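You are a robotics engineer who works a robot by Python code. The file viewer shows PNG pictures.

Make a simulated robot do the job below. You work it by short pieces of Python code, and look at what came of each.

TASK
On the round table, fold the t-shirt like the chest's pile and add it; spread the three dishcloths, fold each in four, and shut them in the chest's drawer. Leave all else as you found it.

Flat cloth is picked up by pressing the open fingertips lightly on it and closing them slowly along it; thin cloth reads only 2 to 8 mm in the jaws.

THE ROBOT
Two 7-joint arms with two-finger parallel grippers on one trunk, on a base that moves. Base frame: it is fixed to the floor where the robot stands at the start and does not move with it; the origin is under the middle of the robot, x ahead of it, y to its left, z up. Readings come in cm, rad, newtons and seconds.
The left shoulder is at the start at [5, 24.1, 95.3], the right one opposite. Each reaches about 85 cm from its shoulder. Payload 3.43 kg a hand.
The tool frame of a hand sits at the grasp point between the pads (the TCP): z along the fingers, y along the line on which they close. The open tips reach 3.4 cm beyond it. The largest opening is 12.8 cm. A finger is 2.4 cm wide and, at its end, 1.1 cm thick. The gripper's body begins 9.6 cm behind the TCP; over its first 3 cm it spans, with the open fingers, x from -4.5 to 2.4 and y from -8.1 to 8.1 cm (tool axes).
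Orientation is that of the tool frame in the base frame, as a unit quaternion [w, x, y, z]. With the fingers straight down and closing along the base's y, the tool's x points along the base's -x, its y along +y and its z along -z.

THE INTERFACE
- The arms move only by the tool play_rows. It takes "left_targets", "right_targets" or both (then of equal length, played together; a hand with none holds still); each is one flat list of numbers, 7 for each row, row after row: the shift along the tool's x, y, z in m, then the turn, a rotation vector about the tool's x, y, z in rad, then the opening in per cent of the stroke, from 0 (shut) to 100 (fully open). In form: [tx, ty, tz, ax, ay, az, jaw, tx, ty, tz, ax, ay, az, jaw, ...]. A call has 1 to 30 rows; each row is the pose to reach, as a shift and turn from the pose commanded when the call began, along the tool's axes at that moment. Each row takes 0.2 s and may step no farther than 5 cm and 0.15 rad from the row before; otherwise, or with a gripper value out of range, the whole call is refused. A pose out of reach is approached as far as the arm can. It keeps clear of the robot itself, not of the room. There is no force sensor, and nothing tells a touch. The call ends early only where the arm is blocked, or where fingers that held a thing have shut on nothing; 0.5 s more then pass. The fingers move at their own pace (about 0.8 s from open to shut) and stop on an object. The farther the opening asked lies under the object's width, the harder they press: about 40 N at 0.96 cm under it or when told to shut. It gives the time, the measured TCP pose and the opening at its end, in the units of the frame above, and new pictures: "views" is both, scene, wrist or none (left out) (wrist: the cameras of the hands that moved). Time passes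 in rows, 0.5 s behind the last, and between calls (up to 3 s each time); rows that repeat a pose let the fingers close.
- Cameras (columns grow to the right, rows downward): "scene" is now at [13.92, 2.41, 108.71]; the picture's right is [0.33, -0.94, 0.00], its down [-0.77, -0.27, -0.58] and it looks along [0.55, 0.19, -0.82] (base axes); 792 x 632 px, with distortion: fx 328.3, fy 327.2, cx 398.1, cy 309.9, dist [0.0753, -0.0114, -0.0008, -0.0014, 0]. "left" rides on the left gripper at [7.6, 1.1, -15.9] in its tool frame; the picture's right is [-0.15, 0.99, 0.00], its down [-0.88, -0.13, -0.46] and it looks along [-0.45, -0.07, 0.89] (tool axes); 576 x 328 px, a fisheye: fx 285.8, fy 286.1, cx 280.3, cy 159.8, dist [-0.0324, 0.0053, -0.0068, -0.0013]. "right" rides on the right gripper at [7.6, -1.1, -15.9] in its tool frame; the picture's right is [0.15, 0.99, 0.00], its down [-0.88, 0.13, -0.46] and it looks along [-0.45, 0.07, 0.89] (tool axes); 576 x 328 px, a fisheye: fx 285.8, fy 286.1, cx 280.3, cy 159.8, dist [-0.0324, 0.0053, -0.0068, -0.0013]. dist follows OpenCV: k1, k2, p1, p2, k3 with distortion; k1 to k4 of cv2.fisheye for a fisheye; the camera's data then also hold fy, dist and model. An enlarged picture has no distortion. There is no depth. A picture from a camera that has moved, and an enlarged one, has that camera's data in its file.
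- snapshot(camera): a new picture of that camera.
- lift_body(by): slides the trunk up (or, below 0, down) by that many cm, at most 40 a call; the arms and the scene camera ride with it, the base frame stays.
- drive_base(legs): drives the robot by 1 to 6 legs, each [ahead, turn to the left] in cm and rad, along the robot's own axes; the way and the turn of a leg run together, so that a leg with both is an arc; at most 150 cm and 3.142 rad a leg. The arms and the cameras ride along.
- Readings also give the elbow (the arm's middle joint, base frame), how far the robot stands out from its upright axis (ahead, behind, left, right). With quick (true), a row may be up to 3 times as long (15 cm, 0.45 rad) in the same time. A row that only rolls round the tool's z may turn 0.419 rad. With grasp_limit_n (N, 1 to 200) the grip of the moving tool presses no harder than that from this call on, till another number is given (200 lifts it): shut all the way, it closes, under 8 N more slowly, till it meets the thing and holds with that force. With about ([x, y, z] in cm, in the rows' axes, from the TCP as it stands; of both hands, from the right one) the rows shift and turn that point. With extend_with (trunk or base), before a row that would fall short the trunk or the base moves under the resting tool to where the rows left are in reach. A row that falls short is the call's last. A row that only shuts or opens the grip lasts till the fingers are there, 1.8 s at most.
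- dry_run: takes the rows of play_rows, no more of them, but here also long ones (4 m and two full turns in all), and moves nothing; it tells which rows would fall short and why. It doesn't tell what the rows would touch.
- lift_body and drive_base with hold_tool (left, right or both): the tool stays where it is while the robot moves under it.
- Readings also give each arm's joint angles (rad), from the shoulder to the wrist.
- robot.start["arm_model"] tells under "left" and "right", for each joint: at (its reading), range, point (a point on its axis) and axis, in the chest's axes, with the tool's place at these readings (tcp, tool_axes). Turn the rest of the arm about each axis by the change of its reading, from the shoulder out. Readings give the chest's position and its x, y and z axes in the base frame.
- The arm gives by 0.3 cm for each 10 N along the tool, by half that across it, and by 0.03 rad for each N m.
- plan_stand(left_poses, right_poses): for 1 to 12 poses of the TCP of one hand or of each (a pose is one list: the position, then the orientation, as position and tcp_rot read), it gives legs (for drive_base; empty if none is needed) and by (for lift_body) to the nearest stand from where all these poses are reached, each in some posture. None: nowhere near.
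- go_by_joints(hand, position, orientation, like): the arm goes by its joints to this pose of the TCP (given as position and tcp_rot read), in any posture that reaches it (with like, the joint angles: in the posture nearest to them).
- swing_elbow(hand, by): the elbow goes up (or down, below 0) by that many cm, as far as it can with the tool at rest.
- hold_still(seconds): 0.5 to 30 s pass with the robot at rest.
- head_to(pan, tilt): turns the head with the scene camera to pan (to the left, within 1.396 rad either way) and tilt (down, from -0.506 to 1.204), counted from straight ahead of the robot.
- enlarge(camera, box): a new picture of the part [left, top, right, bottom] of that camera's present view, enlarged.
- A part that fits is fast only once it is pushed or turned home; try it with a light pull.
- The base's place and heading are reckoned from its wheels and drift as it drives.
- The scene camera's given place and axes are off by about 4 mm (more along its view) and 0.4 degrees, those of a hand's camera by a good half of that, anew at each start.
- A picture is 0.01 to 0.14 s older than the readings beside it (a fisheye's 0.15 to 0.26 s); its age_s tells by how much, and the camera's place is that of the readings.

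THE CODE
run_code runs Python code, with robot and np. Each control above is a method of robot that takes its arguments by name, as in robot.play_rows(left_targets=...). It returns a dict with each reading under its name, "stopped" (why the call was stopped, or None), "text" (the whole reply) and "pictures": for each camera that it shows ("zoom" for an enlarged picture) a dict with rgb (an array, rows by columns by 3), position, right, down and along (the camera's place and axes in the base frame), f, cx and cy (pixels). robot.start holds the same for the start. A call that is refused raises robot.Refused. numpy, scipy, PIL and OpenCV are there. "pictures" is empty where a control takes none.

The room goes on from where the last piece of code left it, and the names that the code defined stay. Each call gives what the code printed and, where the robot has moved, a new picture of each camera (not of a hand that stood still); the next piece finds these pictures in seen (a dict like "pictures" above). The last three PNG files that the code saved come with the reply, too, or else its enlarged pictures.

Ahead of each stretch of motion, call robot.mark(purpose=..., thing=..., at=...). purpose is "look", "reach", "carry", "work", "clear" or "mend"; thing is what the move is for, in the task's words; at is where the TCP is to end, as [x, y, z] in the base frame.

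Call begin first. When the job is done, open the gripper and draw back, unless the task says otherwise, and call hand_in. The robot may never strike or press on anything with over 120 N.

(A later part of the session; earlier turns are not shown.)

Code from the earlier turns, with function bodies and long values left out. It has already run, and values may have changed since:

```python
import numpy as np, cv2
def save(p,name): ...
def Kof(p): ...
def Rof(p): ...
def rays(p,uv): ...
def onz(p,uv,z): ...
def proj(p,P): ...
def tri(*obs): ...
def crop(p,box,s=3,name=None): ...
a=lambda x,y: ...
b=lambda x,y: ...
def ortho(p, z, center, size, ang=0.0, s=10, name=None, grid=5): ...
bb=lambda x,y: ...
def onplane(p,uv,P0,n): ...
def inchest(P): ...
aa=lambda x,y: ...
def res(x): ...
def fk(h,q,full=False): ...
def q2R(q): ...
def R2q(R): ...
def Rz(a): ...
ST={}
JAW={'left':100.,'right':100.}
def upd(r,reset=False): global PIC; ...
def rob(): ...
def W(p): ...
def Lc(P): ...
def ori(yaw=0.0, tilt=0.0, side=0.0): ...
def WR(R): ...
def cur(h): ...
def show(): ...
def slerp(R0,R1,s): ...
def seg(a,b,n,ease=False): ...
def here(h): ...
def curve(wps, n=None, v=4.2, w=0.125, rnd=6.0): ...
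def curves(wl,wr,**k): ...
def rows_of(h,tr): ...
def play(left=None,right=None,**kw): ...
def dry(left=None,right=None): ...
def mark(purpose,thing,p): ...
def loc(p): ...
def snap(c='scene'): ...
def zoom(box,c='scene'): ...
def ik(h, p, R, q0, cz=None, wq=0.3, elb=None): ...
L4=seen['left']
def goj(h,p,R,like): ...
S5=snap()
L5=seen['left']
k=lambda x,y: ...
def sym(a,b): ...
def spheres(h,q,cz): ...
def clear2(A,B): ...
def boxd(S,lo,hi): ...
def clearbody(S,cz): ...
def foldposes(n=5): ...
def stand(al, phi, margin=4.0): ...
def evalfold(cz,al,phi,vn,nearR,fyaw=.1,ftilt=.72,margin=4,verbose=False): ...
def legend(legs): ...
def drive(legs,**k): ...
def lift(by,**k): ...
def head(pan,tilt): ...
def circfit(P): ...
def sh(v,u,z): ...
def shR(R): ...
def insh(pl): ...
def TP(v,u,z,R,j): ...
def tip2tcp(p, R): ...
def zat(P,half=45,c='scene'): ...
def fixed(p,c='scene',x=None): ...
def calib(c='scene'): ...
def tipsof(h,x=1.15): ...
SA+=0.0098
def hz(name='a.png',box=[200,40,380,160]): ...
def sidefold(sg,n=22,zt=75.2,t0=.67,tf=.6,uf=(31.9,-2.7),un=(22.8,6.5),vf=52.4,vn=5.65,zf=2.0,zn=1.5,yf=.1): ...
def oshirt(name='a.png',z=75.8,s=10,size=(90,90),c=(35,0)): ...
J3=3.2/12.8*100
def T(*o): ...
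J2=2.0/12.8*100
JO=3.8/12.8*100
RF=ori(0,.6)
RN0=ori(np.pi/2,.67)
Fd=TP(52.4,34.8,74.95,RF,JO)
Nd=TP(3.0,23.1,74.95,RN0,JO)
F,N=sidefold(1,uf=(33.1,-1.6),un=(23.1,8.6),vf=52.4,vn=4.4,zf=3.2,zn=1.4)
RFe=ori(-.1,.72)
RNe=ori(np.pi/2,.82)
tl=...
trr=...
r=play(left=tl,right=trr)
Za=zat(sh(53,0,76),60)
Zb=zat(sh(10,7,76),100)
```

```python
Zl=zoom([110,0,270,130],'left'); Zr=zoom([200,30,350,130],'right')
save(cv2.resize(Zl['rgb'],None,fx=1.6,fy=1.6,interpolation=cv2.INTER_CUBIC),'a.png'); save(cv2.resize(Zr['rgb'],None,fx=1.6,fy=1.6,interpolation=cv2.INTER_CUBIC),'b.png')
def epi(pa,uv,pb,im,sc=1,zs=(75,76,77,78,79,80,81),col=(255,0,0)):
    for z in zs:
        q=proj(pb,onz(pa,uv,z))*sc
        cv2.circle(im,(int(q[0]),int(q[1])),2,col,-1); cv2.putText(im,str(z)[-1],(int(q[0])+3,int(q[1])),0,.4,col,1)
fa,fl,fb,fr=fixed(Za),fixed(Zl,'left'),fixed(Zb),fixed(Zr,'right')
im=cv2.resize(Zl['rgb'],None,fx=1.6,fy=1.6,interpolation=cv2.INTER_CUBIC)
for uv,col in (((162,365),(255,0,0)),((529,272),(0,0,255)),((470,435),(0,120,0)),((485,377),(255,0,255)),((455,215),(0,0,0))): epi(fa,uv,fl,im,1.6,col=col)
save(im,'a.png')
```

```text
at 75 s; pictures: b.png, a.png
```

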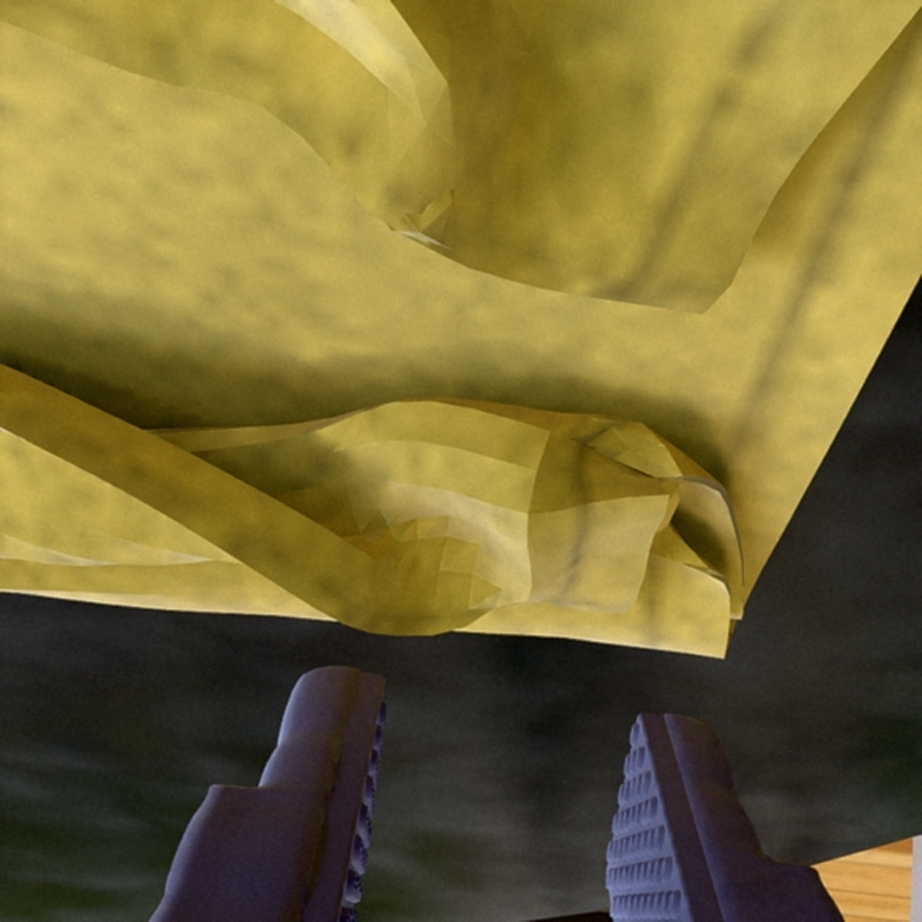

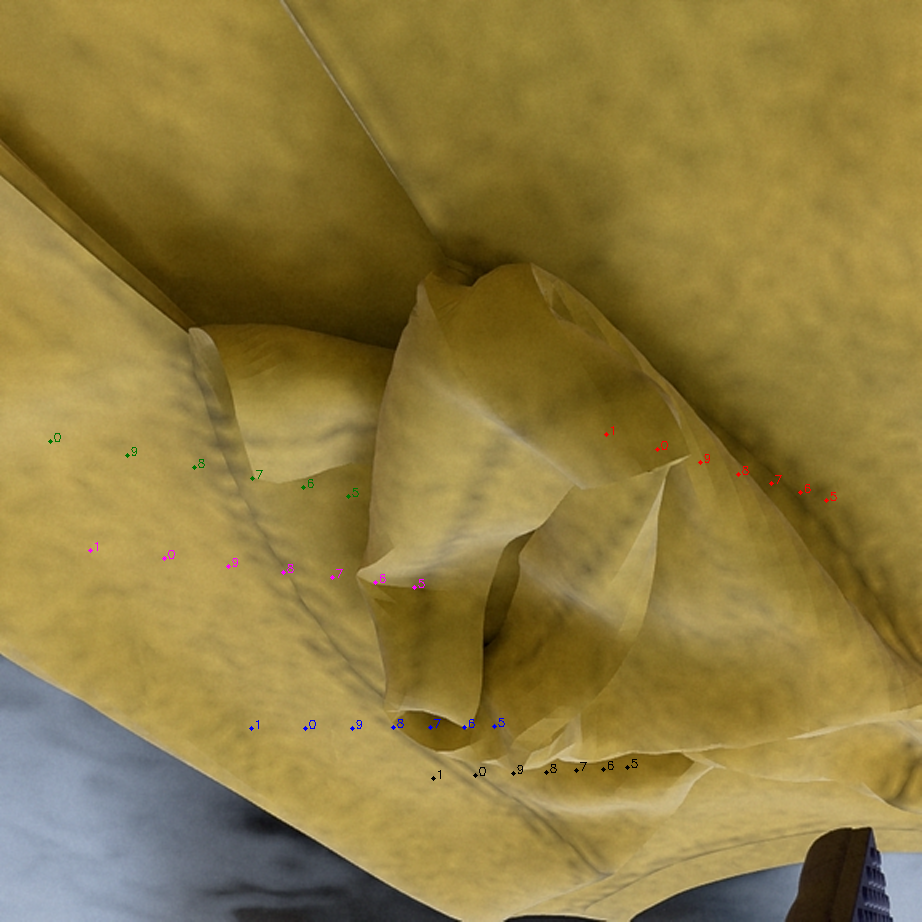

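```python
print('ear corner',T((fb,(299,488)),(fr,(632/1.6,610/1.6))))
print('raised',T((fb,(330,375)),(fr,(420/1.6,633/1.6))))
print('fold',T((fb,(218,568)),(fr,(725/1.6,657/1.6))))
print('inner',T((fb,(443,432)),(fr,(545/1.6,425/1.6))))
print('R flap corner',T((fb,(538,486)),(fr,(705/1.6,312/1.6))))
for uv,z in (((162,365),79.3),((529,272),77.7),((485,377),76.5),((455,215),78.7),((340,268),79)): print(uv,insh(Lc(onz(fa,uv,z))))
```

```text
ear corner (array([ 2.85,  9.35, 77.01]), [0.04, 0.04])
raised (array([ 6.59,  8.63, 78.37]), [0.14, 0.14])
fold (array([ 0.4 , 11.82, 76.36]), [0.05, 0.05])
inner (array([ 5.18,  4.71, 76.49]), [0.04, 0.04])
R flap corner (array([ 3.3 ,  1.29, 76.61]), [0.01, 0.01])
(162, 365) [44.44  7.59 79.3 ]
(529, 272) [52.  -3.8 77.7]
(485, 377) [47.98 -2.38 76.5 ]
(455, 215) [53.63 -1.31 78.7 ]
(340, 268) [50.08  2.37 79.  ]
at 75 s; pictures: none, as the robot has not moved
```

```python
RNs=ori(np.pi/2,.42)
wr=[here('right'),TP(4.4,11.2,81.5,RNs,J2),TP(4.4,11.2,76.75,RNs,J2)]
trr=curve(wr,v=3.5,rnd=4)
trr+=seg(trr[-1],TP(4.0,7,76.5,RNs,J2),3); trr+=seg(trr[-1],TP(3.8,2.0,76.5,RNs,J2),4)
trr+=curve([trr[-1],TP(4,0,80,RNs,J2),TP(5,-3,83,ori(np.pi/2-.1,.42),JO)],rnd=3)
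tl=curve([here('left'),TP(14,32,85,ori(-1.1,.45),JO)],n=len(trr))
r=dry(left=tl,right=trr)
if 'every row' in r['text']:
    mark('work','t-shirt',trr[-4][0]); r=play(left=tl,right=trr); show(); oshirt()
```

```text
every row is in reach
STOPPED: stopped in row 12 (left hand): the arm was blocked; the commanded pose is now the measured one
time_s: 77.8
left_position: [-14.99, 99.41, 89.16]
left_tcp_rot: [0.257, -0.179, 0.947, 0.068]
left_opening: 3.47
left_joint angles: [1.566, 1.587, -1.496, 2.1, 1.59, -1.091, -0.038]
left_elbow: [-52.6, 80.3, 107.6]
right_position: [-4.03, 72.99, 80.1]
right_tcp_rot: [-0.042, 0.958, -0.194, -0.205]
right_opening: 2.0
right_joint angles: [1.143, 0.148, -1.379, 1.922, 1.255, -1.401, -0.124]
right_elbow: [29.2, 52.9, 94.9]
left joints allow a turn about the tool's z of: [2.967, -2.967]
right joints allow a turn about the tool's z of: [3.491, -2.967]
trunk travel left (down, up): [-24.6, 15.5]
robot x, y, heading: [-11.87, 41.99, 0.93]
stands out: [48.0, 28.0, 61.0, 33.0]
chest position: [-12.11, 42.16, 107.46]
chest axes: [[0.5966, 0.8025, -0.0007], [-0.8025, 0.5966, 0.0006], [0.001, 0.0002, 1.0]]
head pan, tilt: [0.25, 0.949]
stopped in row 12 (left hand): the arm was blocked; the commanded pose is now the measured one
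OFF COURSE time_s: 77.8
left_position: [-14.99, 99.41, 89.16]
left_tcp_rot: [0.257, -0.179, 0.947, 0.068]
left_opening: 3.47
left_joint angles: [1.566, 1.587, -1.496, 2.1, 1.59, -1.091, -0.038]
left_elbow: [-52.6, 80.3, 107.6]
right_position: [-4.03, 72.99, 80.1]
right_tcp_rot: [-0.042, 0.958, -0.194, -0.205]
right_opening: 2.0
right_joint angles: [1.143, 0.148, -1.379, 1.922, 1.255, -1.401, -0.124]
right_elbow: [29.2, 52.9, 94.9]
left joints allow a turn about the tool's z of: [2.967, -2.967]
right joints allow a turn about the tool's z of: [3.491, -2.967]
trunk travel left (down, up): [-24.6, 15.5]
robot x, y, heading: [-11.87, 41.99, 0.93]
stands out: [48.0, 28.0, 61.0, 33.0]
chest position: [-12.11, 42.16, 107.46]
chest axes: [[0.5966, 0.8025, -0.0007], [-0.8025, 0.5966, 0.0006], [0.001, 0.0002, 1.0]]
head pan, tilt: [0.25, 0.949]
stopped in row 12 (left hand): the arm was blocked; the commanded pose is now the measured one
left loc [44.16 36.83 89.16] err [11.59 -4.36  0.6 ] rerr 0.328 open 3.47 q [1.566, 1.587, -1.496, 2.1, 1.59, -1.091, -0.038] elb [  6.36  55.55 107.6 ]
right loc [29.54 12.25 80.1 ] err [-2.87  7.87 -6.47] rerr 0.103 open 2.0 q [1.143, 0.148, -1.379, 1.922, 1.255, -1.401, -0.124] elb [ 33.3 -26.4  94.9]
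t 77.8 rob [-11.87  41.99   0.93] chest z 107.46 out [48.0, 28.0, 61.0, 33.0]
STOPPED: stopped in row 12 (left hand): the arm was blocked; the commanded pose is now the measured one
time_s: 77.8
left_position: [-14.99, 99.41, 89.16]
left_tcp_rot: [0.257, -0.179, 0.947, 0.068]
left_opening: 3.47
left_joint angles: [1.566, 1.587, -1.496, 2.1, 1.59, -1.091, -0.038]
left_elbow: [-52.6, 80.3, 107.6]
right_position: [-4.03, 72.99, 80.1]
right_tcp_rot: [-0.042, 0.958, -0.194, -0.205]
right_opening: 2.0
right_joint angles: [1.143, 0.148, -1.379, 1.922, 1.255, -1.401, -0.124]
right_elbow: [29.2, 52.9, 94.9]
left joints allow a turn about the tool's z of: [2.967, -2.967]
right joints allow a turn about the tool's z of: [3.491, -2.967]
trunk travel left (down, up): [-24.6, 15.5]
robot x, y, heading: [-11.87, 41.99, 0.93]
stands out: [48.0, 28.0, 61.0, 33.0]
chest position: [-12.11, 42.16, 107.46]
chest axes: [[0.5966, 0.8025, -0.0007], [-0.8025, 0.5966, 0.0006], [0.001, 0.0002, 1.0]]
head pan, tilt: [0.25, 0.949]
stopped in row 12 (left hand): the arm was blocked; the commanded pose is now the measured one
Traceback (most recent call last):
  File "code42", line 10, in <module>
    mark('work','t-shirt',trr[-4][0]); r=play(left=tl,right=trr); show(); oshirt()
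                                         ~~~~^^^^^^^^^^^^^^^^^^^
RuntimeError: play stopped
at 78 s; pictures: scene, right, left
```

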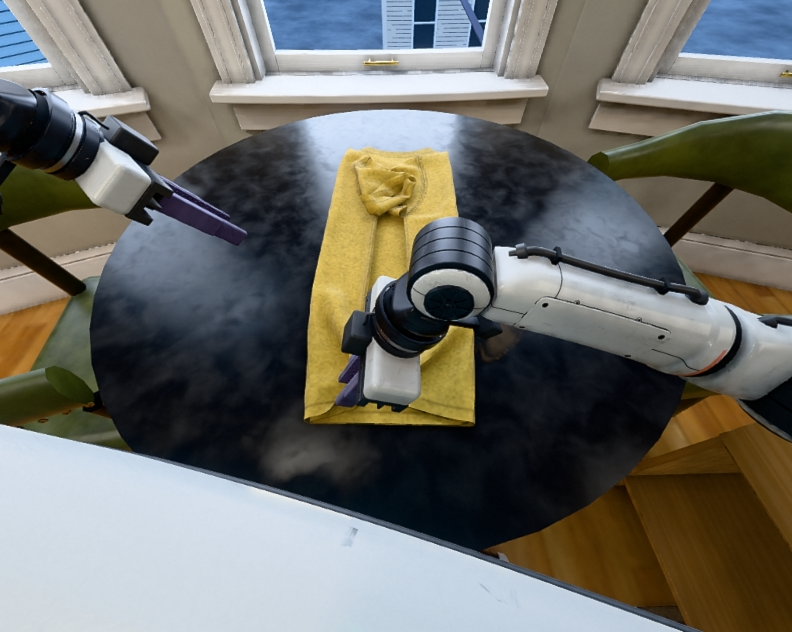

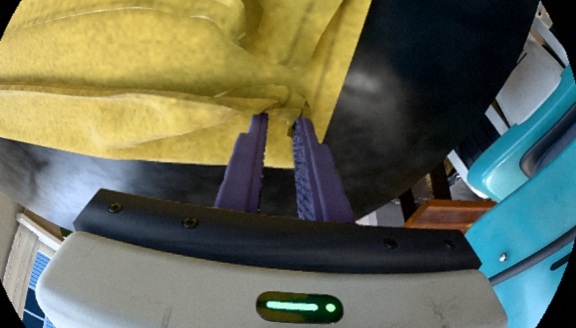

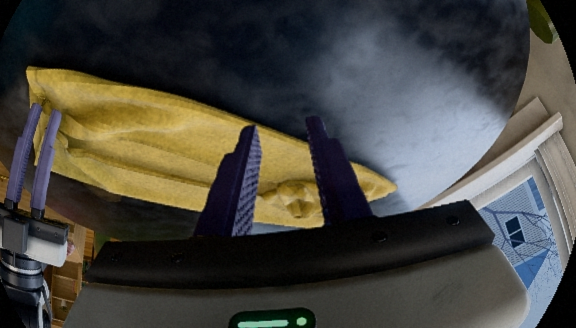

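```python
JAW['left']=27; JAW['right']=J2
p,R=cur('right'); tip=p+R[:,2]*3.4-R[:,0]*-1.15; print(insh(tip))
trr=seg(here('right'),TP(3.8,2.0,76.5,RNs,J2),4)
trr+=curve([trr[-1],TP(4,0,80,RNs,J2),TP(5,-6,82,RNs,JO)],rnd=3)
r=play(right=trr); show(); oshirt()
```

```text
[ 4.02  5.32 76.53]
left loc [44.16 36.84 89.16] err [-0.    0.02  0.  ] rerr 0.002 open 3.47 q [1.566, 1.587, -1.496, 2.1, 1.59, -1.093, -0.038] elb [  6.36  55.54 107.6 ]
right loc [33.11  1.47 85.59] err [-0.05 -0.01  0.02] rerr 0.009 open 3.82 q [1.199, 0.482, -1.196, 2.086, 1.491, -1.485, -0.284] elb [ 31.63 -36.39  97.89]
t 79.9 rob [-11.88  42.     0.93] chest z 107.46 out [48.0, 28.0, 61.0, 43.0]
at 80 s; pictures: scene, right, a.png
```

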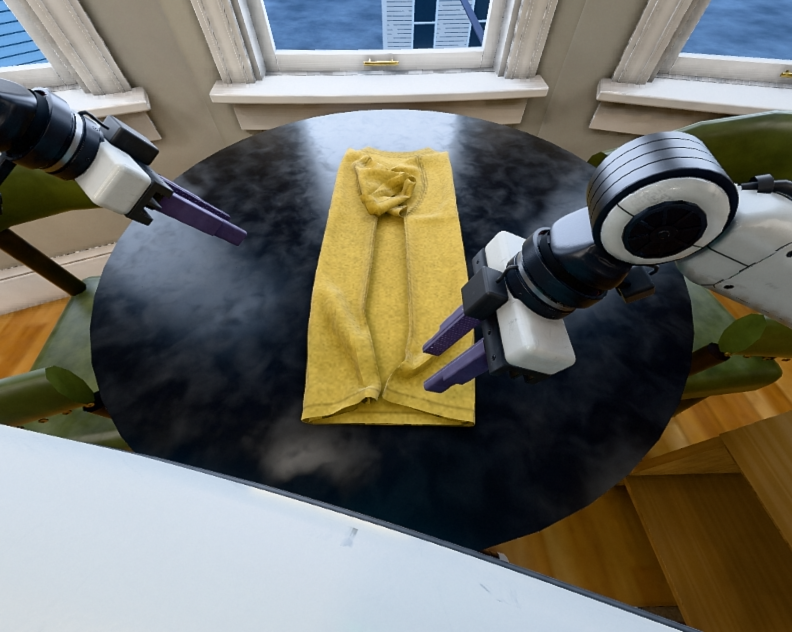

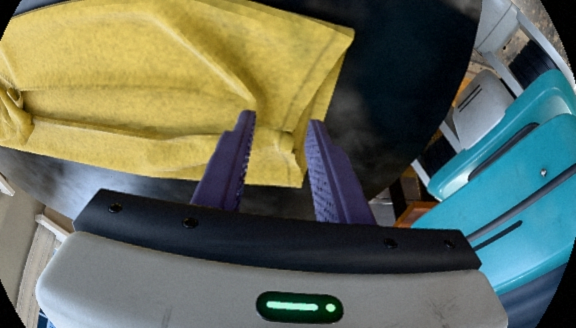

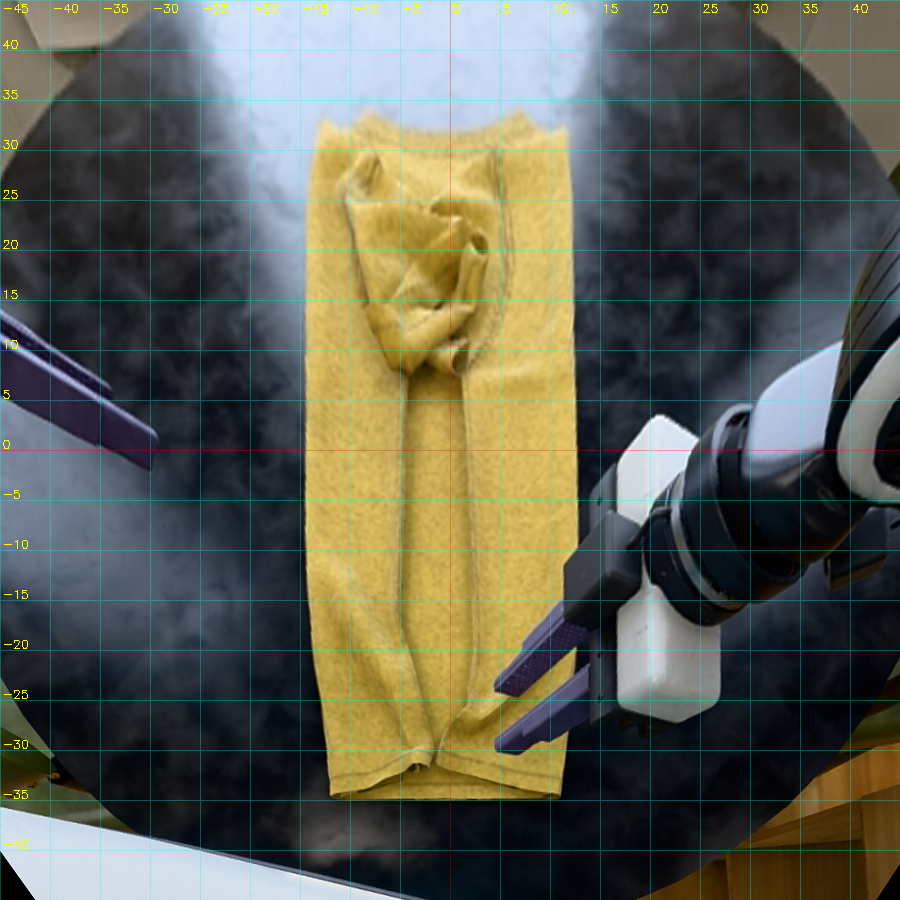

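```python
robot.mark(purpose='reach',thing='t-shirt',at=[float(x) for x in W(sh(4,9,80))])
drive([[1.2,SA-rob()[2]]]); S10=head(0,1.0); show(); print(insh(np.zeros(3)),rob()[2]-SA)
print([insh(Lc(x)) for x in onz(fixed(S10),[(400,500)],75.2)])
for tl_ in (.2,.4):
    RLh=ori(-np.pi/2,tl_); RRh=ori(np.pi/2,tl_)
    tl,trr=curves([here('left'),TP(6,14,82,RLh,JO),TP(3.8,9.3,77.5,RLh,JO)],[here('right'),TP(3.8,-8.6,81,RRh,JO),TP(3.8,-8.6,77.5,RRh,JO)])
    tl+=seg(tl[-1],TP(3.8-13,9.3,75.8,RLh,JO),8); trr+=seg(trr[-1],TP(3.8-13,-8.6,75.8,RRh,JO),8)
    print(len(tl)); dry(left=tl,right=trr)
oshirt();
```

```text
STOPPED: stopped in leg 1: the robot was blocked (the scanner: something stands in an arm's way); the commanded pose is now the measured one
time_s: 81.5
left_position: [-15.01, 99.41, 89.16]
left_tcp_rot: [0.257, -0.179, 0.947, 0.067]
left_opening: 3.47
left_joint angles: [1.566, 1.583, -1.496, 2.1, 1.59, -1.094, -0.037]
left_elbow: [-52.5, 80.3, 107.6]
right_position: [6.71, 69.4, 85.58]
right_tcp_rot: [-0.044, 0.958, -0.195, -0.207]
right_opening: 3.82
right_joint angles: [1.201, 0.482, -1.197, 2.086, 1.489, -1.485, -0.283]
right_elbow: [36.2, 45.6, 97.89]
trunk travel left (down, up): [-24.6, 15.5]
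robot x, y, heading: [-11.88, 42.0, 0.93]
stands out: [48.0, 28.0, 61.0, 43.0]
chest position: [-12.18, 42.14, 107.46]
chest axes: [[0.5965, 0.8026, -0.0001], [-0.8026, 0.5965, 0.0001], [0.0001, 0.0, 1.0]]
head pan, tilt: [0.25, 0.949]
stopped in leg 1: the robot was blocked (the scanner: something stands in an arm's way); the commanded pose is now the measured one
left loc [44.15 36.83 89.16] err [0. 0. 0.] rerr 0.000 open 3.47 q [1.566, 1.583, -1.496, 2.1, 1.59, -1.094, -0.037] elb [  6.42  55.46 107.6 ]
right loc [33.08  1.48 85.58] err [0. 0. 0.] rerr 0.000 open 3.82 q [1.201, 0.482, -1.197, 2.086, 1.489, -1.485, -0.283] elb [ 31.69 -36.47  97.9 ]
t 82.7 rob [-11.88  42.     0.93] chest z 107.46 out [48.0, 28.0, 61.0, 43.0]
[-27.56   0.05   0.  ] -0.23793628449281
[array([-11.39,  -3.69,  75.2 ])]
18
left hand would fall short: row 11, 12, 13, 14, 15, 16, 17, 18 (row 11: joint 4 at its end (1 is at the shoulder); short by 1.2 cm and 0.0 rad; no clear posture reaches the last pose from here; it does with the base -10.0 cm ahead and 0.0 to the left and the trunk moved by -15.0; with extend_with the robot looks for a place from which the rows are in reach)
right hand would fall short: row 18 (row 18: the arm would meet the robot's body; short by 0.4 cm and 0.0 rad; the last pose is in reach with the trunk moved by 15.0 cm; with extend_with the robot looks for a place from which the rows are in reach)
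18
left hand would fall short: row 9, 10, 11, 12, 13, 14, 15, 16, 17, 18 (row 9: joint 4 at its end (1 is at the shoulder); short by 3.4 cm and 0.0 rad; no clear posture reaches the last pose from here; it does with the base -10.0 cm ahead and 0.0 to the left and the trunk moved by 15.0; with extend_with the robot looks for a place from which the rows are in reach)
right hand would fall short: row 18 (row 18: joint 4 at its end (1 is at the shoulder); short by 1.8 cm and 0.0 rad; the last pose is in reach with the trunk moved by 5.0 cm; with extend_with the robot looks for a place from which the rows are in reach)
at 83 s; pictures: scene, a.png
```

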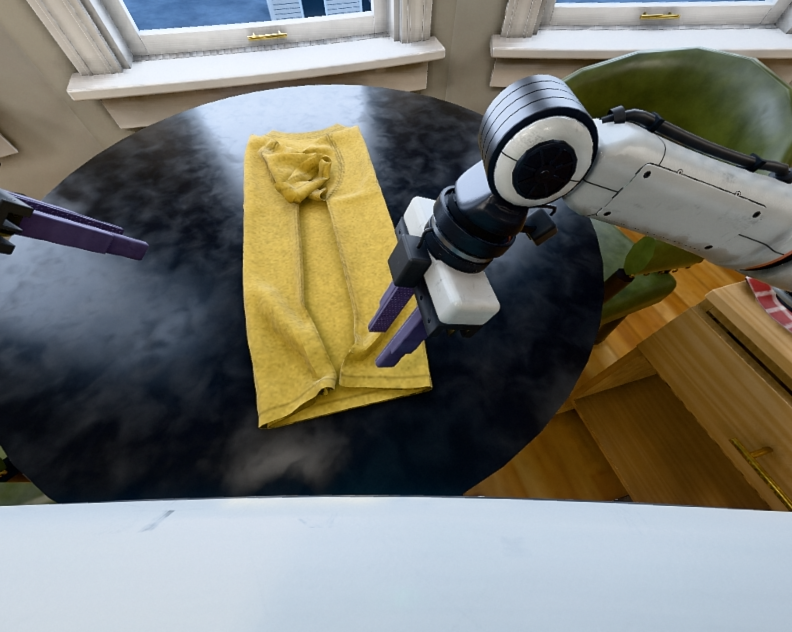

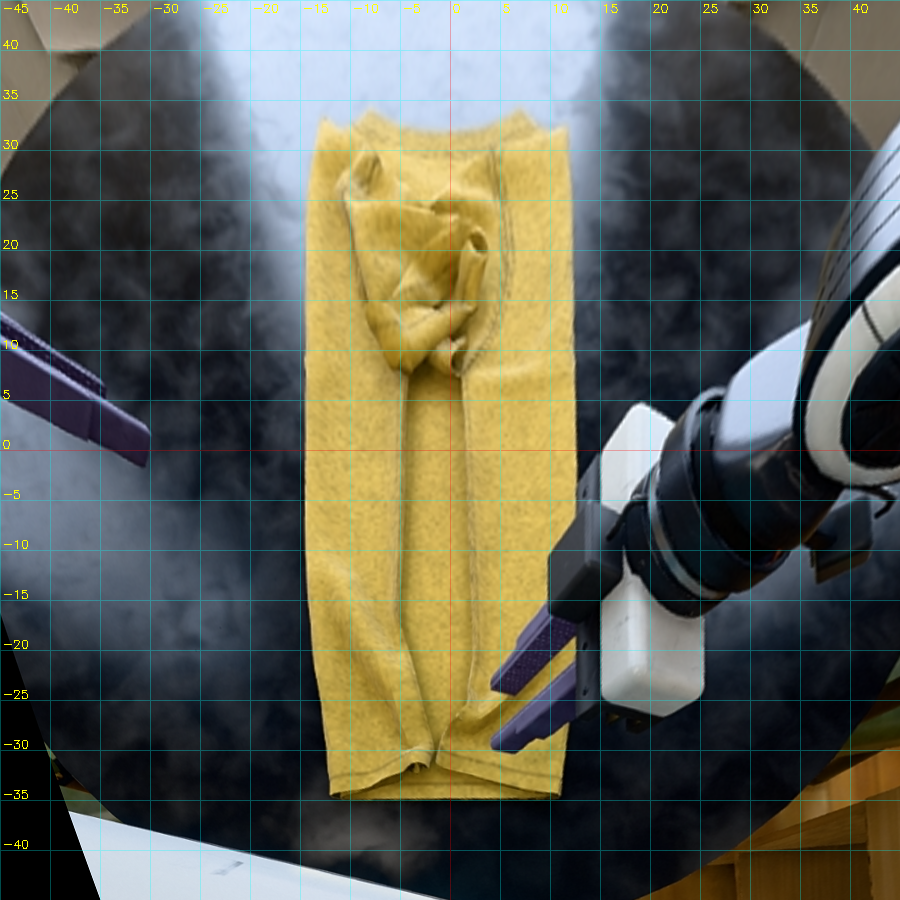

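```python
robot.mark(purpose='look',thing='left arm surroundings',at=ST['left_position'])
S11=head(1.39,0.35)
for h in('left','right'):
    S=spheres(h,ST[h+'_joint angles'],ST['chest position'][2]); print(h,np.array([np.r_[W(s[:3]),s[3]] for s in S]))
```

```text
left [[-35.39  66.38 107.5    5.5 ]
 [-39.57  69.85 107.52   5.5 ]
 [-43.75  73.32 107.55   5.5 ]
 [-47.94  76.8  107.57   5.5 ]
 [-52.12  80.27 107.6    5.5 ]
 [-46.79  83.03 107.97   5.2 ]
 [-42.53  85.25 108.27   5.2 ]
 [-38.27  87.46 108.57   5.2 ]
 [-34.    89.67 108.88   5.2 ]
 [-29.74  91.88 109.18   5.2 ]
 [-25.48  94.09 109.48   5.2 ]
 [-22.88  95.31 104.67   5.  ]
 [-21.53 102.48 100.23   4.2 ]
 [-17.07  91.35  99.81   4.2 ]
 [-19.3   96.92 100.02   4.2 ]
 [-29.09  92.99 100.15   3.8 ]
 [-16.86  98.14  93.5    3.  ]
 [-14.08  99.45  88.35   2.4 ]]
right [[ 18.29  35.72 104.59   5.5 ]
 [ 22.86  38.14 102.92   5.5 ]
 [ 27.44  40.55 101.25   5.5 ]
 [ 32.02  42.96  99.58   5.5 ]
 [ 36.59  45.38  97.91   5.5 ]
 [ 32.48  49.36  99.74   5.2 ]
 [ 29.19  52.55 101.21   5.2 ]
 [ 25.9   55.74 102.68   5.2 ]
 [ 22.61  58.93 104.15   5.2 ]
 [ 19.33  62.12 105.62   5.2 ]
 [ 16.04  65.31 107.09   5.2 ]
 [ 13.92  66.24 101.99   5.  ]
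 [  8.45  62.08  96.91   4.2 ]
 [ 13.19  73.11  96.96   4.2 ]
 [ 10.82  67.6   96.94   4.2 ]
 [ 20.43  63.46  98.23   3.8 ]
 [  9.01  68.41  90.15   3.  ]
 [  6.74  69.41  84.68   2.4 ]]
at 85 s; pictures: scene
```

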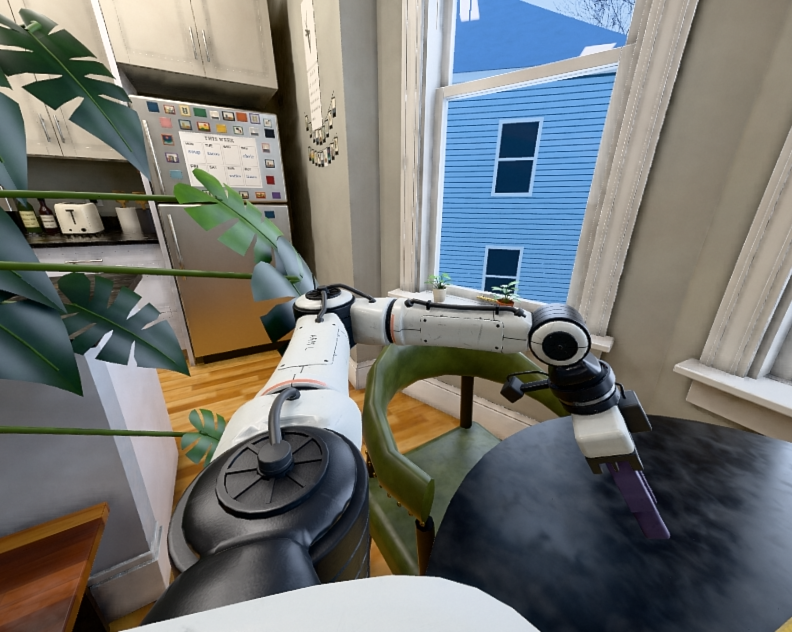

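```python
Zp=zoom([160,150,400,350]); save(Zp,'a.png')
crop(L4,[440,40,576,200],4,'b.png'); crop(L5,[440,0,576,300],3,'c.png')
print(S11['position'],S11['along'])
```

```text
[-14.43  54.67 126.02] [-0.64  0.69 -0.35]
at 85 s; pictures: a.png, b.png, c.png
```

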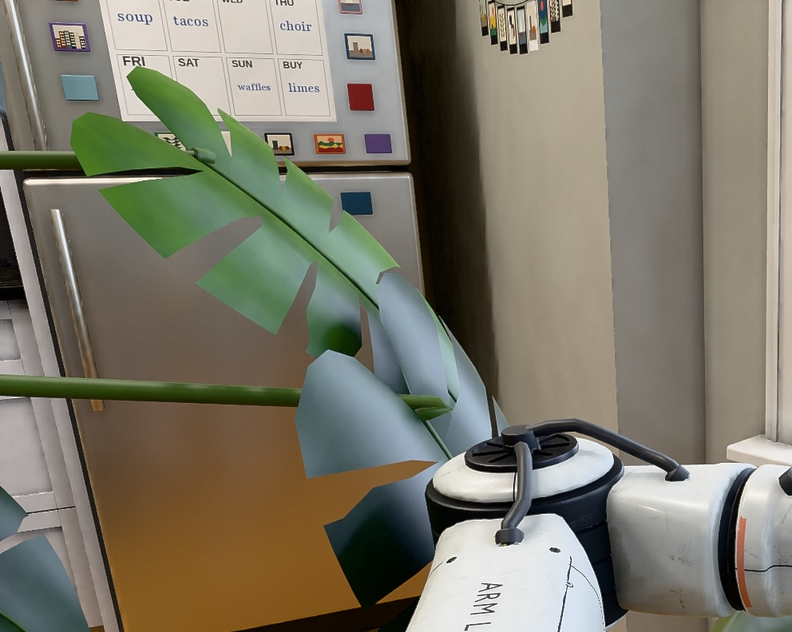

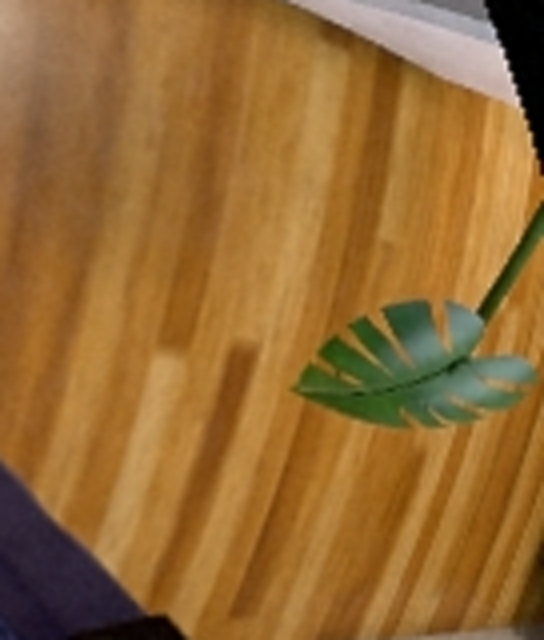

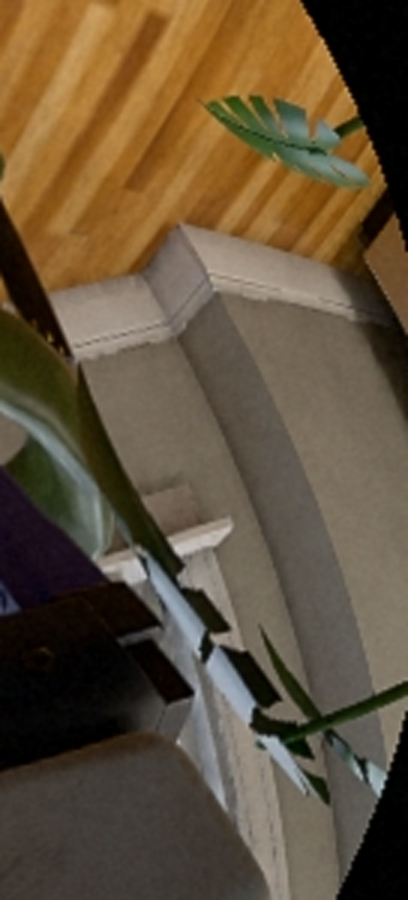

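```python
S12=head(1.39,0.9); save(S12,'a.png'); print(S12['position'])
f11=fixed(S11); f12=fixed(S12)
l4=lambda x,y:(440+(x+.5)/4-.5,40+(y+.5)/4-.5); l5=lambda x,y:(440+(x+.5)/3-.5,(y+.5)/3-.5)
print('low leaf joint',tri((L4,l4(470,352)),(L5,l5(325,140)),(f11,(196,434))))
print('low leaf tip',tri((L4,l4(292,390)),(L5,l5(200,101))))
print('mid leaf joint',tri((L5,l5(262,738)),(fixed(Zp),(440,408))))
print('upper leaf joint',tri((L5,l5(365,775)),(fixed(Zp),(205,156))))
```

```text
[-13.2   53.36 121.23]
low leaf joint (array([-82.26,  67.87,  78.54]), [0.39, 0.15, 0.27])
low leaf tip (array([-81.3 ,  75.98,  65.25]), [0.04, 0.04])
mid leaf joint (array([-62.98,  82.12, 111.55]), [0.15, 0.15])
upper leaf joint (array([-67.55,  75.5 , 120.25]), [3.7, 3.7])
at 86 s; pictures: scene, a.png
```

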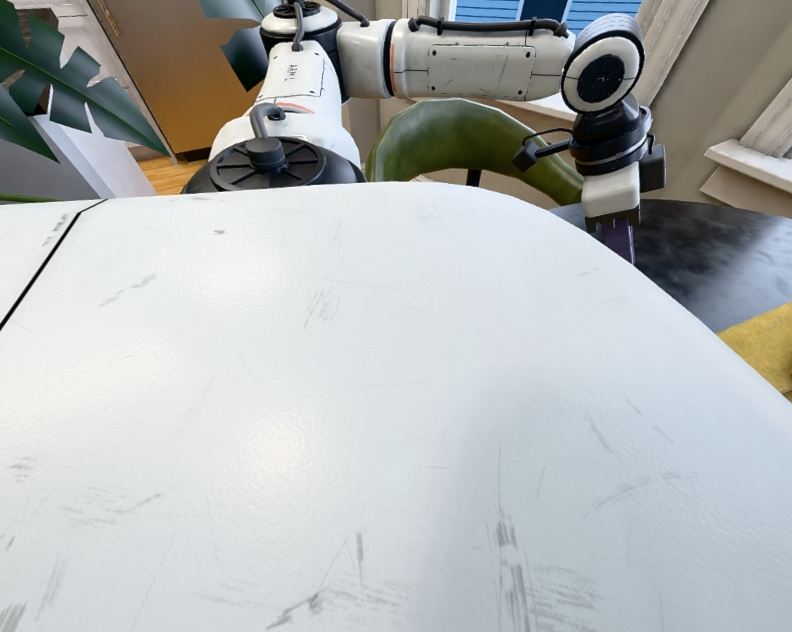

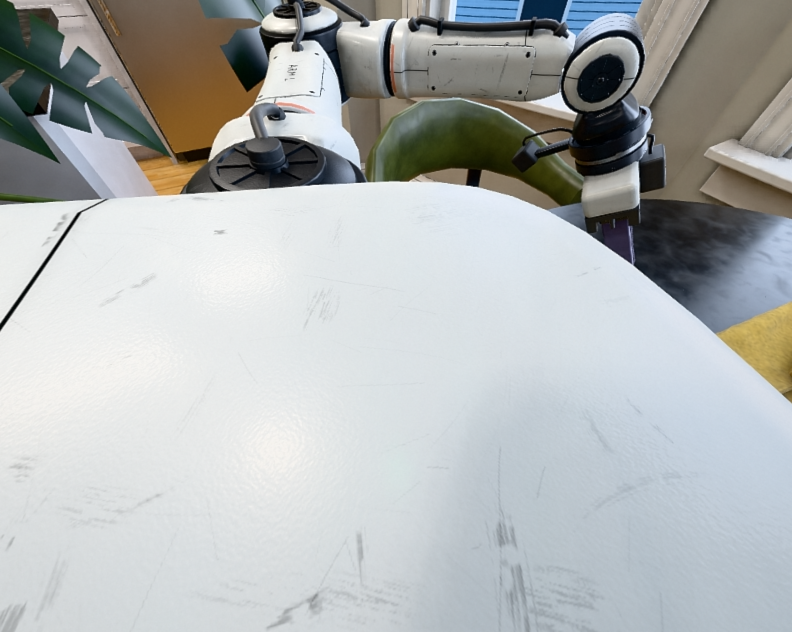

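```python
crop(S11,[0,200,330,420],3,'a.png'); crop(S12,[0,0,330,220],3,'b.png')
for nm,u1,u2 in (('tip A',(189,374.5),(170,157)),('tip B',(83,394),(58,160)),('mid lobe',(272,343),(248,91)),('mid lobe2',(261,317),(220,48))):
    X,e=tri((f11,u1),(f12,u2)); print(nm,X,e,insh(Lc(X)))
print(onz(f11,[(108,504),(70,620),(0,535)],75))
print(onz(f11,[(165,595),(178,470),(190,364)],0))
print(proj(fixed(S6) if 'S6' in globals() else S5,[(-63,82,111.5)]))
```

```text
tip A [-104.18   73.46   80.3 ] [0.01, 0.01] [-34.81  97.29  80.3 ]
tip B [-84.    55.36  93.41] [0.01, 0.01] [-43.54  71.63  93.41]
mid lobe [-54.52  72.94 106.03] [0.11, 0.11] [-15.82  51.41 106.03]
mid lobe2 [-56.67  72.72 109.25] [0.09, 0.09] [-16.86  53.29 109.25]
[[-79.23  53.86  75.  ]
 [-62.57  48.25  75.  ]
 [-84.46  42.77  75.  ]]
[[-119.17   58.26   -0.  ]
 [-172.77   75.6     0.  ]
 [-277.35  111.23    0.  ]]
[[-86.83 139.93]]
at 86 s; pictures: a.png, b.png
```

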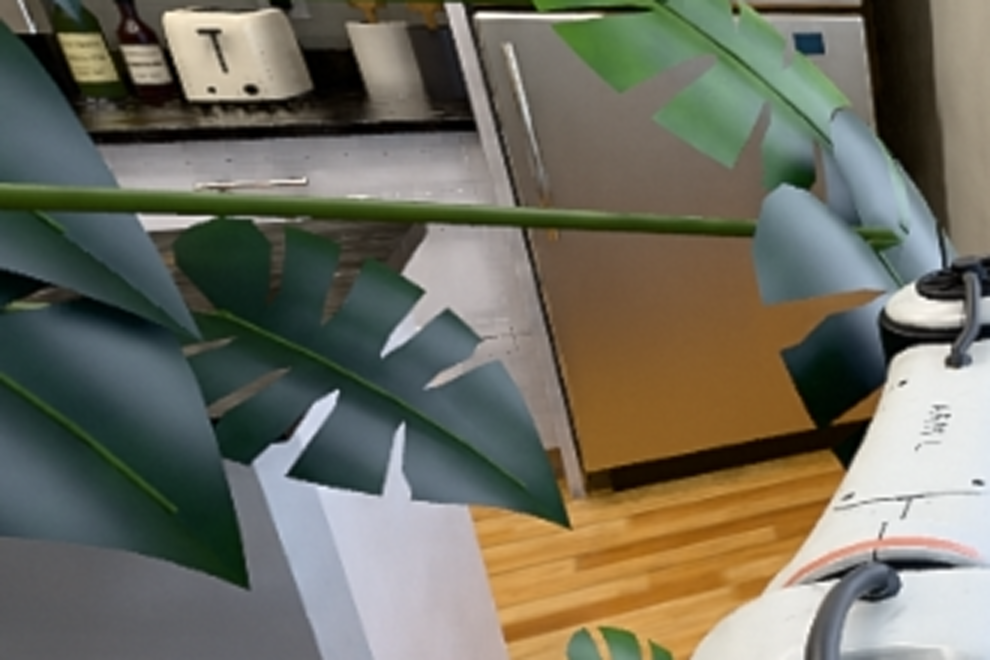

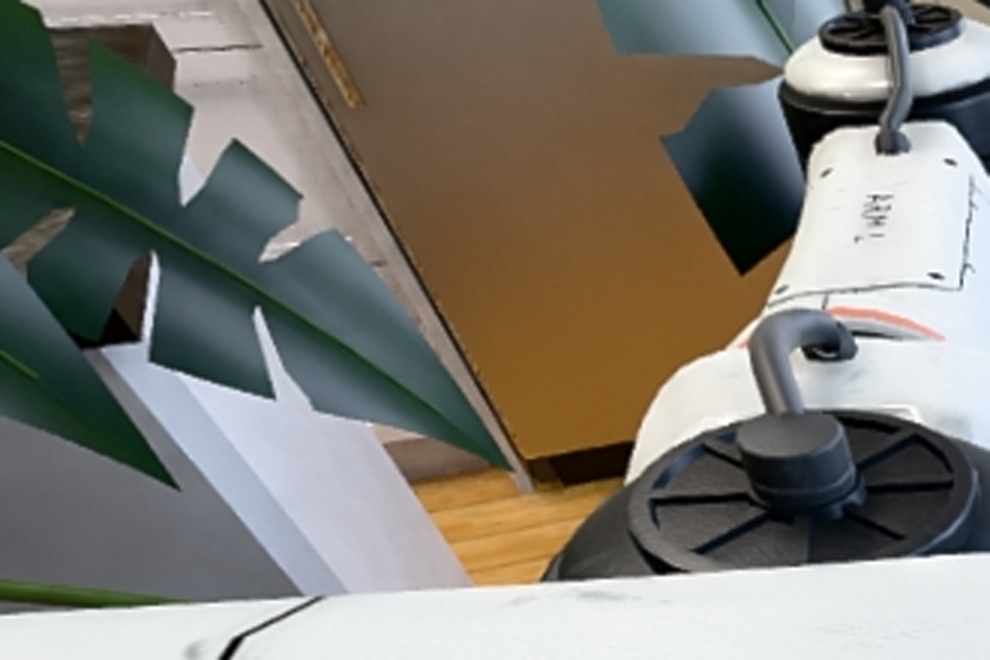

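```python
def LP(x,y,z,R,j): return (tip2tcp((x,y,z),R),R,j)
RLh=ori(-np.pi/2,.15); RRh=ori(np.pi/2,.15)
tl,trr=curves([here('left'),LP(42,18,84,ori(-1.0,.3),JO),LP(31.3,9.3,81,RLh,JO)],[here('right'),LP(31.3,-8.6,81,RRh,JO)],v=3.5)
r=dry(left=tl,right=trr)
if 'every row' in r['text']:
    mark('mend','t-shirt',tl[-1][0]); r=play(left=tl,right=trr); show()
    mark('reach','t-shirt',sh(4,9,84))
    drive([[0,SA-rob()[2]]]); S10=head(0,1.0); show(); print(insh(np.zeros(3)),rob()[2]-SA); oshirt()
```

```text
every row is in reach
left loc [31.34  8.68 84.47] err [ 0.04  0.   -0.06] rerr 0.003 open 3.77 q [1.588, 0.672, -1.578, 2.276, 1.583, -1.415, 0.031] elb [ 30.36  42.25 107.9 ]
right loc [31.29 -7.95 84.57] err [-0.01  0.02  0.04] rerr 0.003 open 3.82 q [1.264, 0.634, -1.244, 2.283, 1.47, -1.684, 0.024] elb [ 30.1  -40.53 100.2 ]
t 88.8 rob [-11.88  42.     0.93] chest z 107.5 out [38.0, 28.0, 48.0, 48.0]
left loc [31.51  8.37 84.5 ] err [-0.01  0.03  0.  ] rerr 0.000 open 3.77 q [1.59, 0.672, -1.576, 2.278, 1.581, -1.417, 0.035] elb [ 30.7   41.92 108.  ]
right loc [31.39 -8.28 84.56] err [-0.    0.03  0.  ] rerr 0.000 open 3.82 q [1.264, 0.635, -1.244, 2.283, 1.47, -1.684, 0.023] elb [ 30.01 -40.89 100.2 ]
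t 92.0 rob [-12.07  42.02   1.17] chest z 107.5 out [38.0, 28.0, 48.0, 48.0]
[-27.62   0.23   0.  ] 6.37155071898654e-05
at 92 s; pictures: scene, right, left, a.png
```

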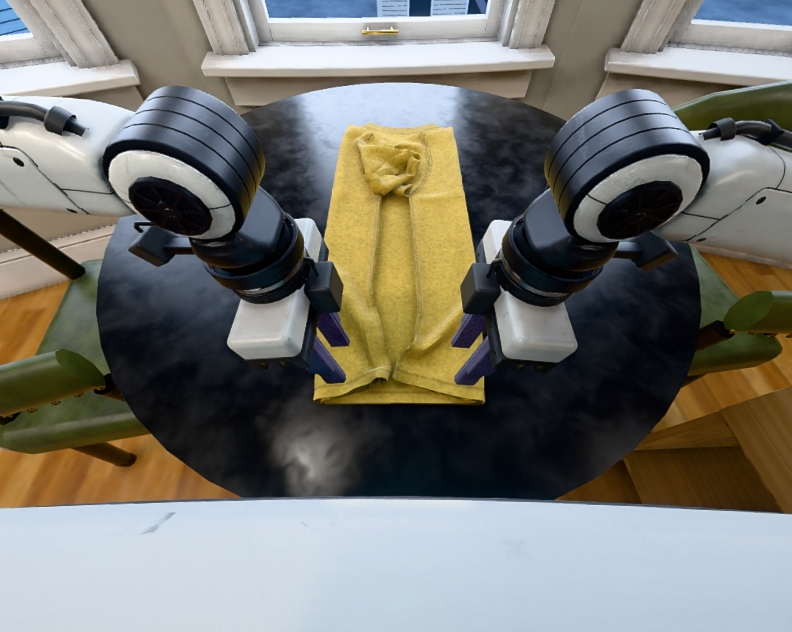

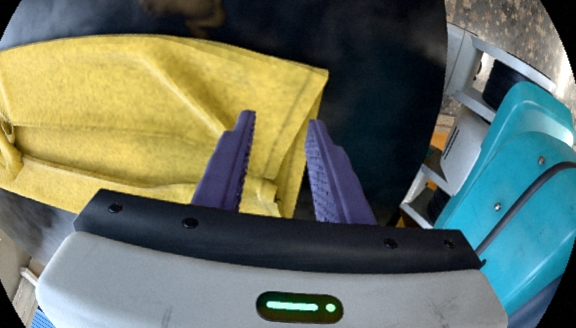

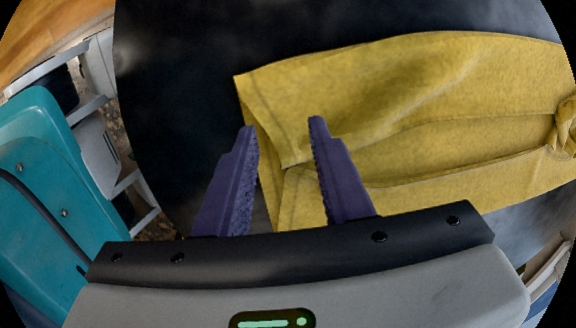

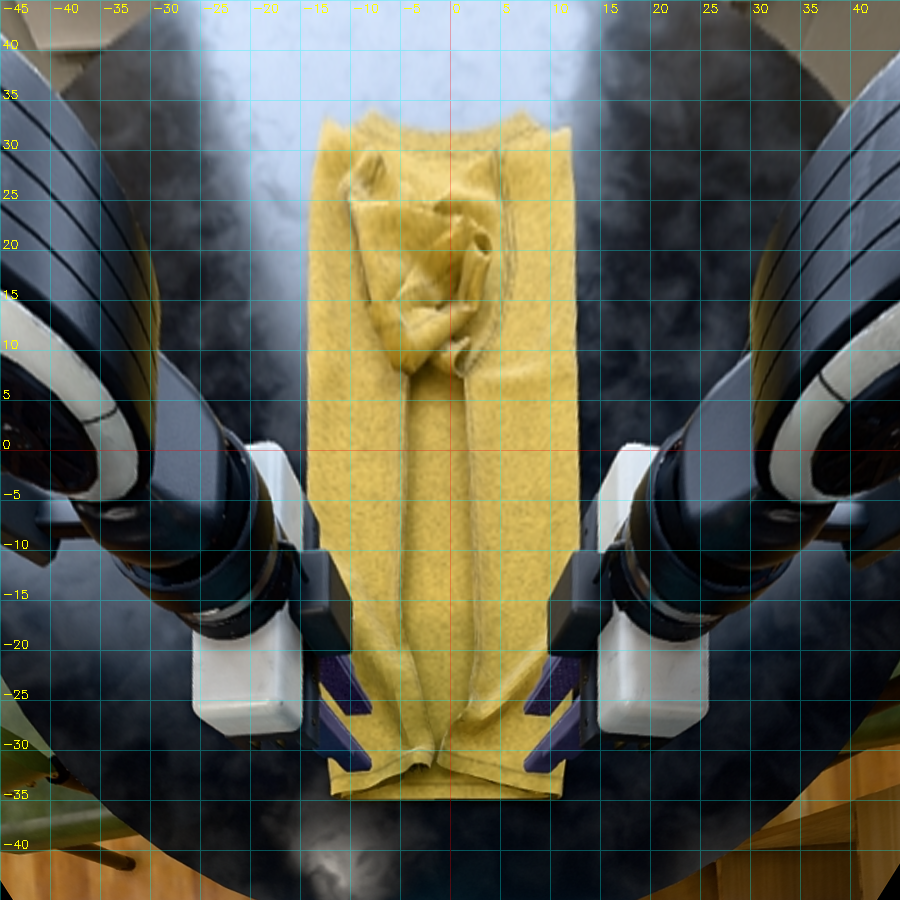

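```python
RLh=ori(-np.pi/2,0); RRh=ori(np.pi/2,0)
a_,b_=TP(6.2,9.0,75.35,RLh,JO),TP(6.2,-8.4,75.35,RRh,JO)
tl,trr=curves([here('left'),TP(6.2,9,78,RLh,JO),a_],[here('right'),TP(6.2,-8.4,78,RRh,JO),b_],v=2,rnd=3)
full_l=seg(a_,TP(6.2-13,9,75.35,RLh,JO),10); full_r=seg(b_,TP(6.2-13,-8.4,75.35,RRh,JO),10)
dry(left=tl+full_l,right=trr+full_r)
mark('reach','t-shirt',a_[0]); play(left=tl,right=trr); show()
```

```text
every row is in reach
left loc [33.8   8.73 78.91] err [-0.02 -0.04  0.16] rerr 0.008 open 3.77 q [1.524, 0.55, -1.7, 2.138, 1.449, -1.457, 0.026] elb [ 32.61  38.71 106.  ]
right loc [33.84 -8.6  78.88] err [0.02 0.03 0.13] rerr 0.004 open 3.82 q [1.227, 0.543, -1.396, 2.131, 1.316, -1.716, -0.028] elb [ 31.01 -38.39  98.5 ]
t 93.5 rob [-12.07  42.02   1.17] chest z 107.52 out [40.0, 28.0, 45.0, 44.0]
at 93 s; pictures: scene, right, left
```

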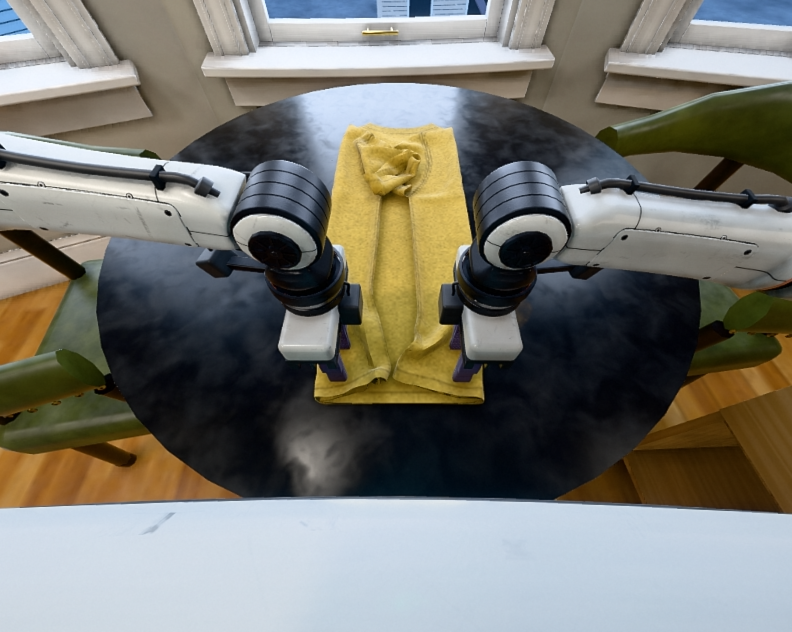

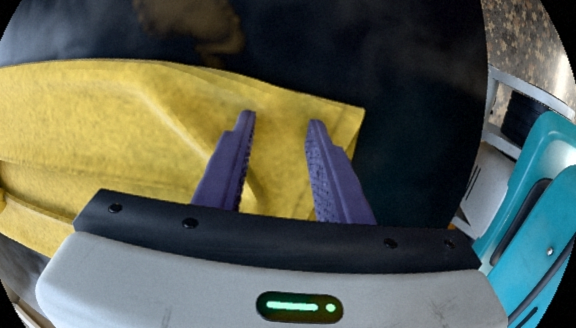

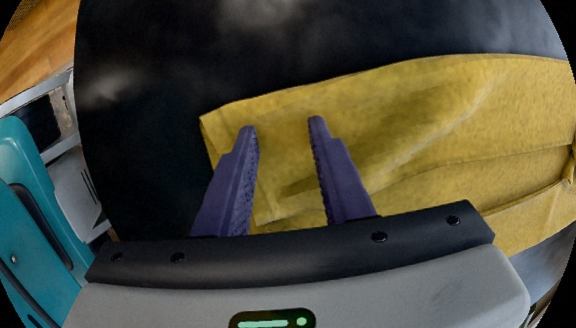

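```python
mark('work','t-shirt',full_l[-1][0]); play(left=full_l[:2],right=full_r[:2]); show(); oshirt(); Zb=zat(sh(2,0,76),110); save(Zb,'b.png')
```

```text
left loc [31.33  8.74 78.9 ] err [ 0.11 -0.03  0.15] rerr 0.011 open 3.77 q [1.517, 0.552, -1.703, 2.224, 1.426, -1.466, 0.112] elb [ 32.61  38.71 105.7 ]
right loc [31.29 -8.62 78.9 ] err [0.07 0.01 0.15] rerr 0.005 open 3.82 q [1.211, 0.546, -1.403, 2.22, 1.306, -1.73, 0.054] elb [ 30.83 -38.47  98.1 ]
t 94.4 rob [-12.07  42.02   1.17] chest z 107.5 out [38.0, 28.0, 45.0, 45.0]
at 94 s; pictures: scene, right, left, a.png, b.png
```

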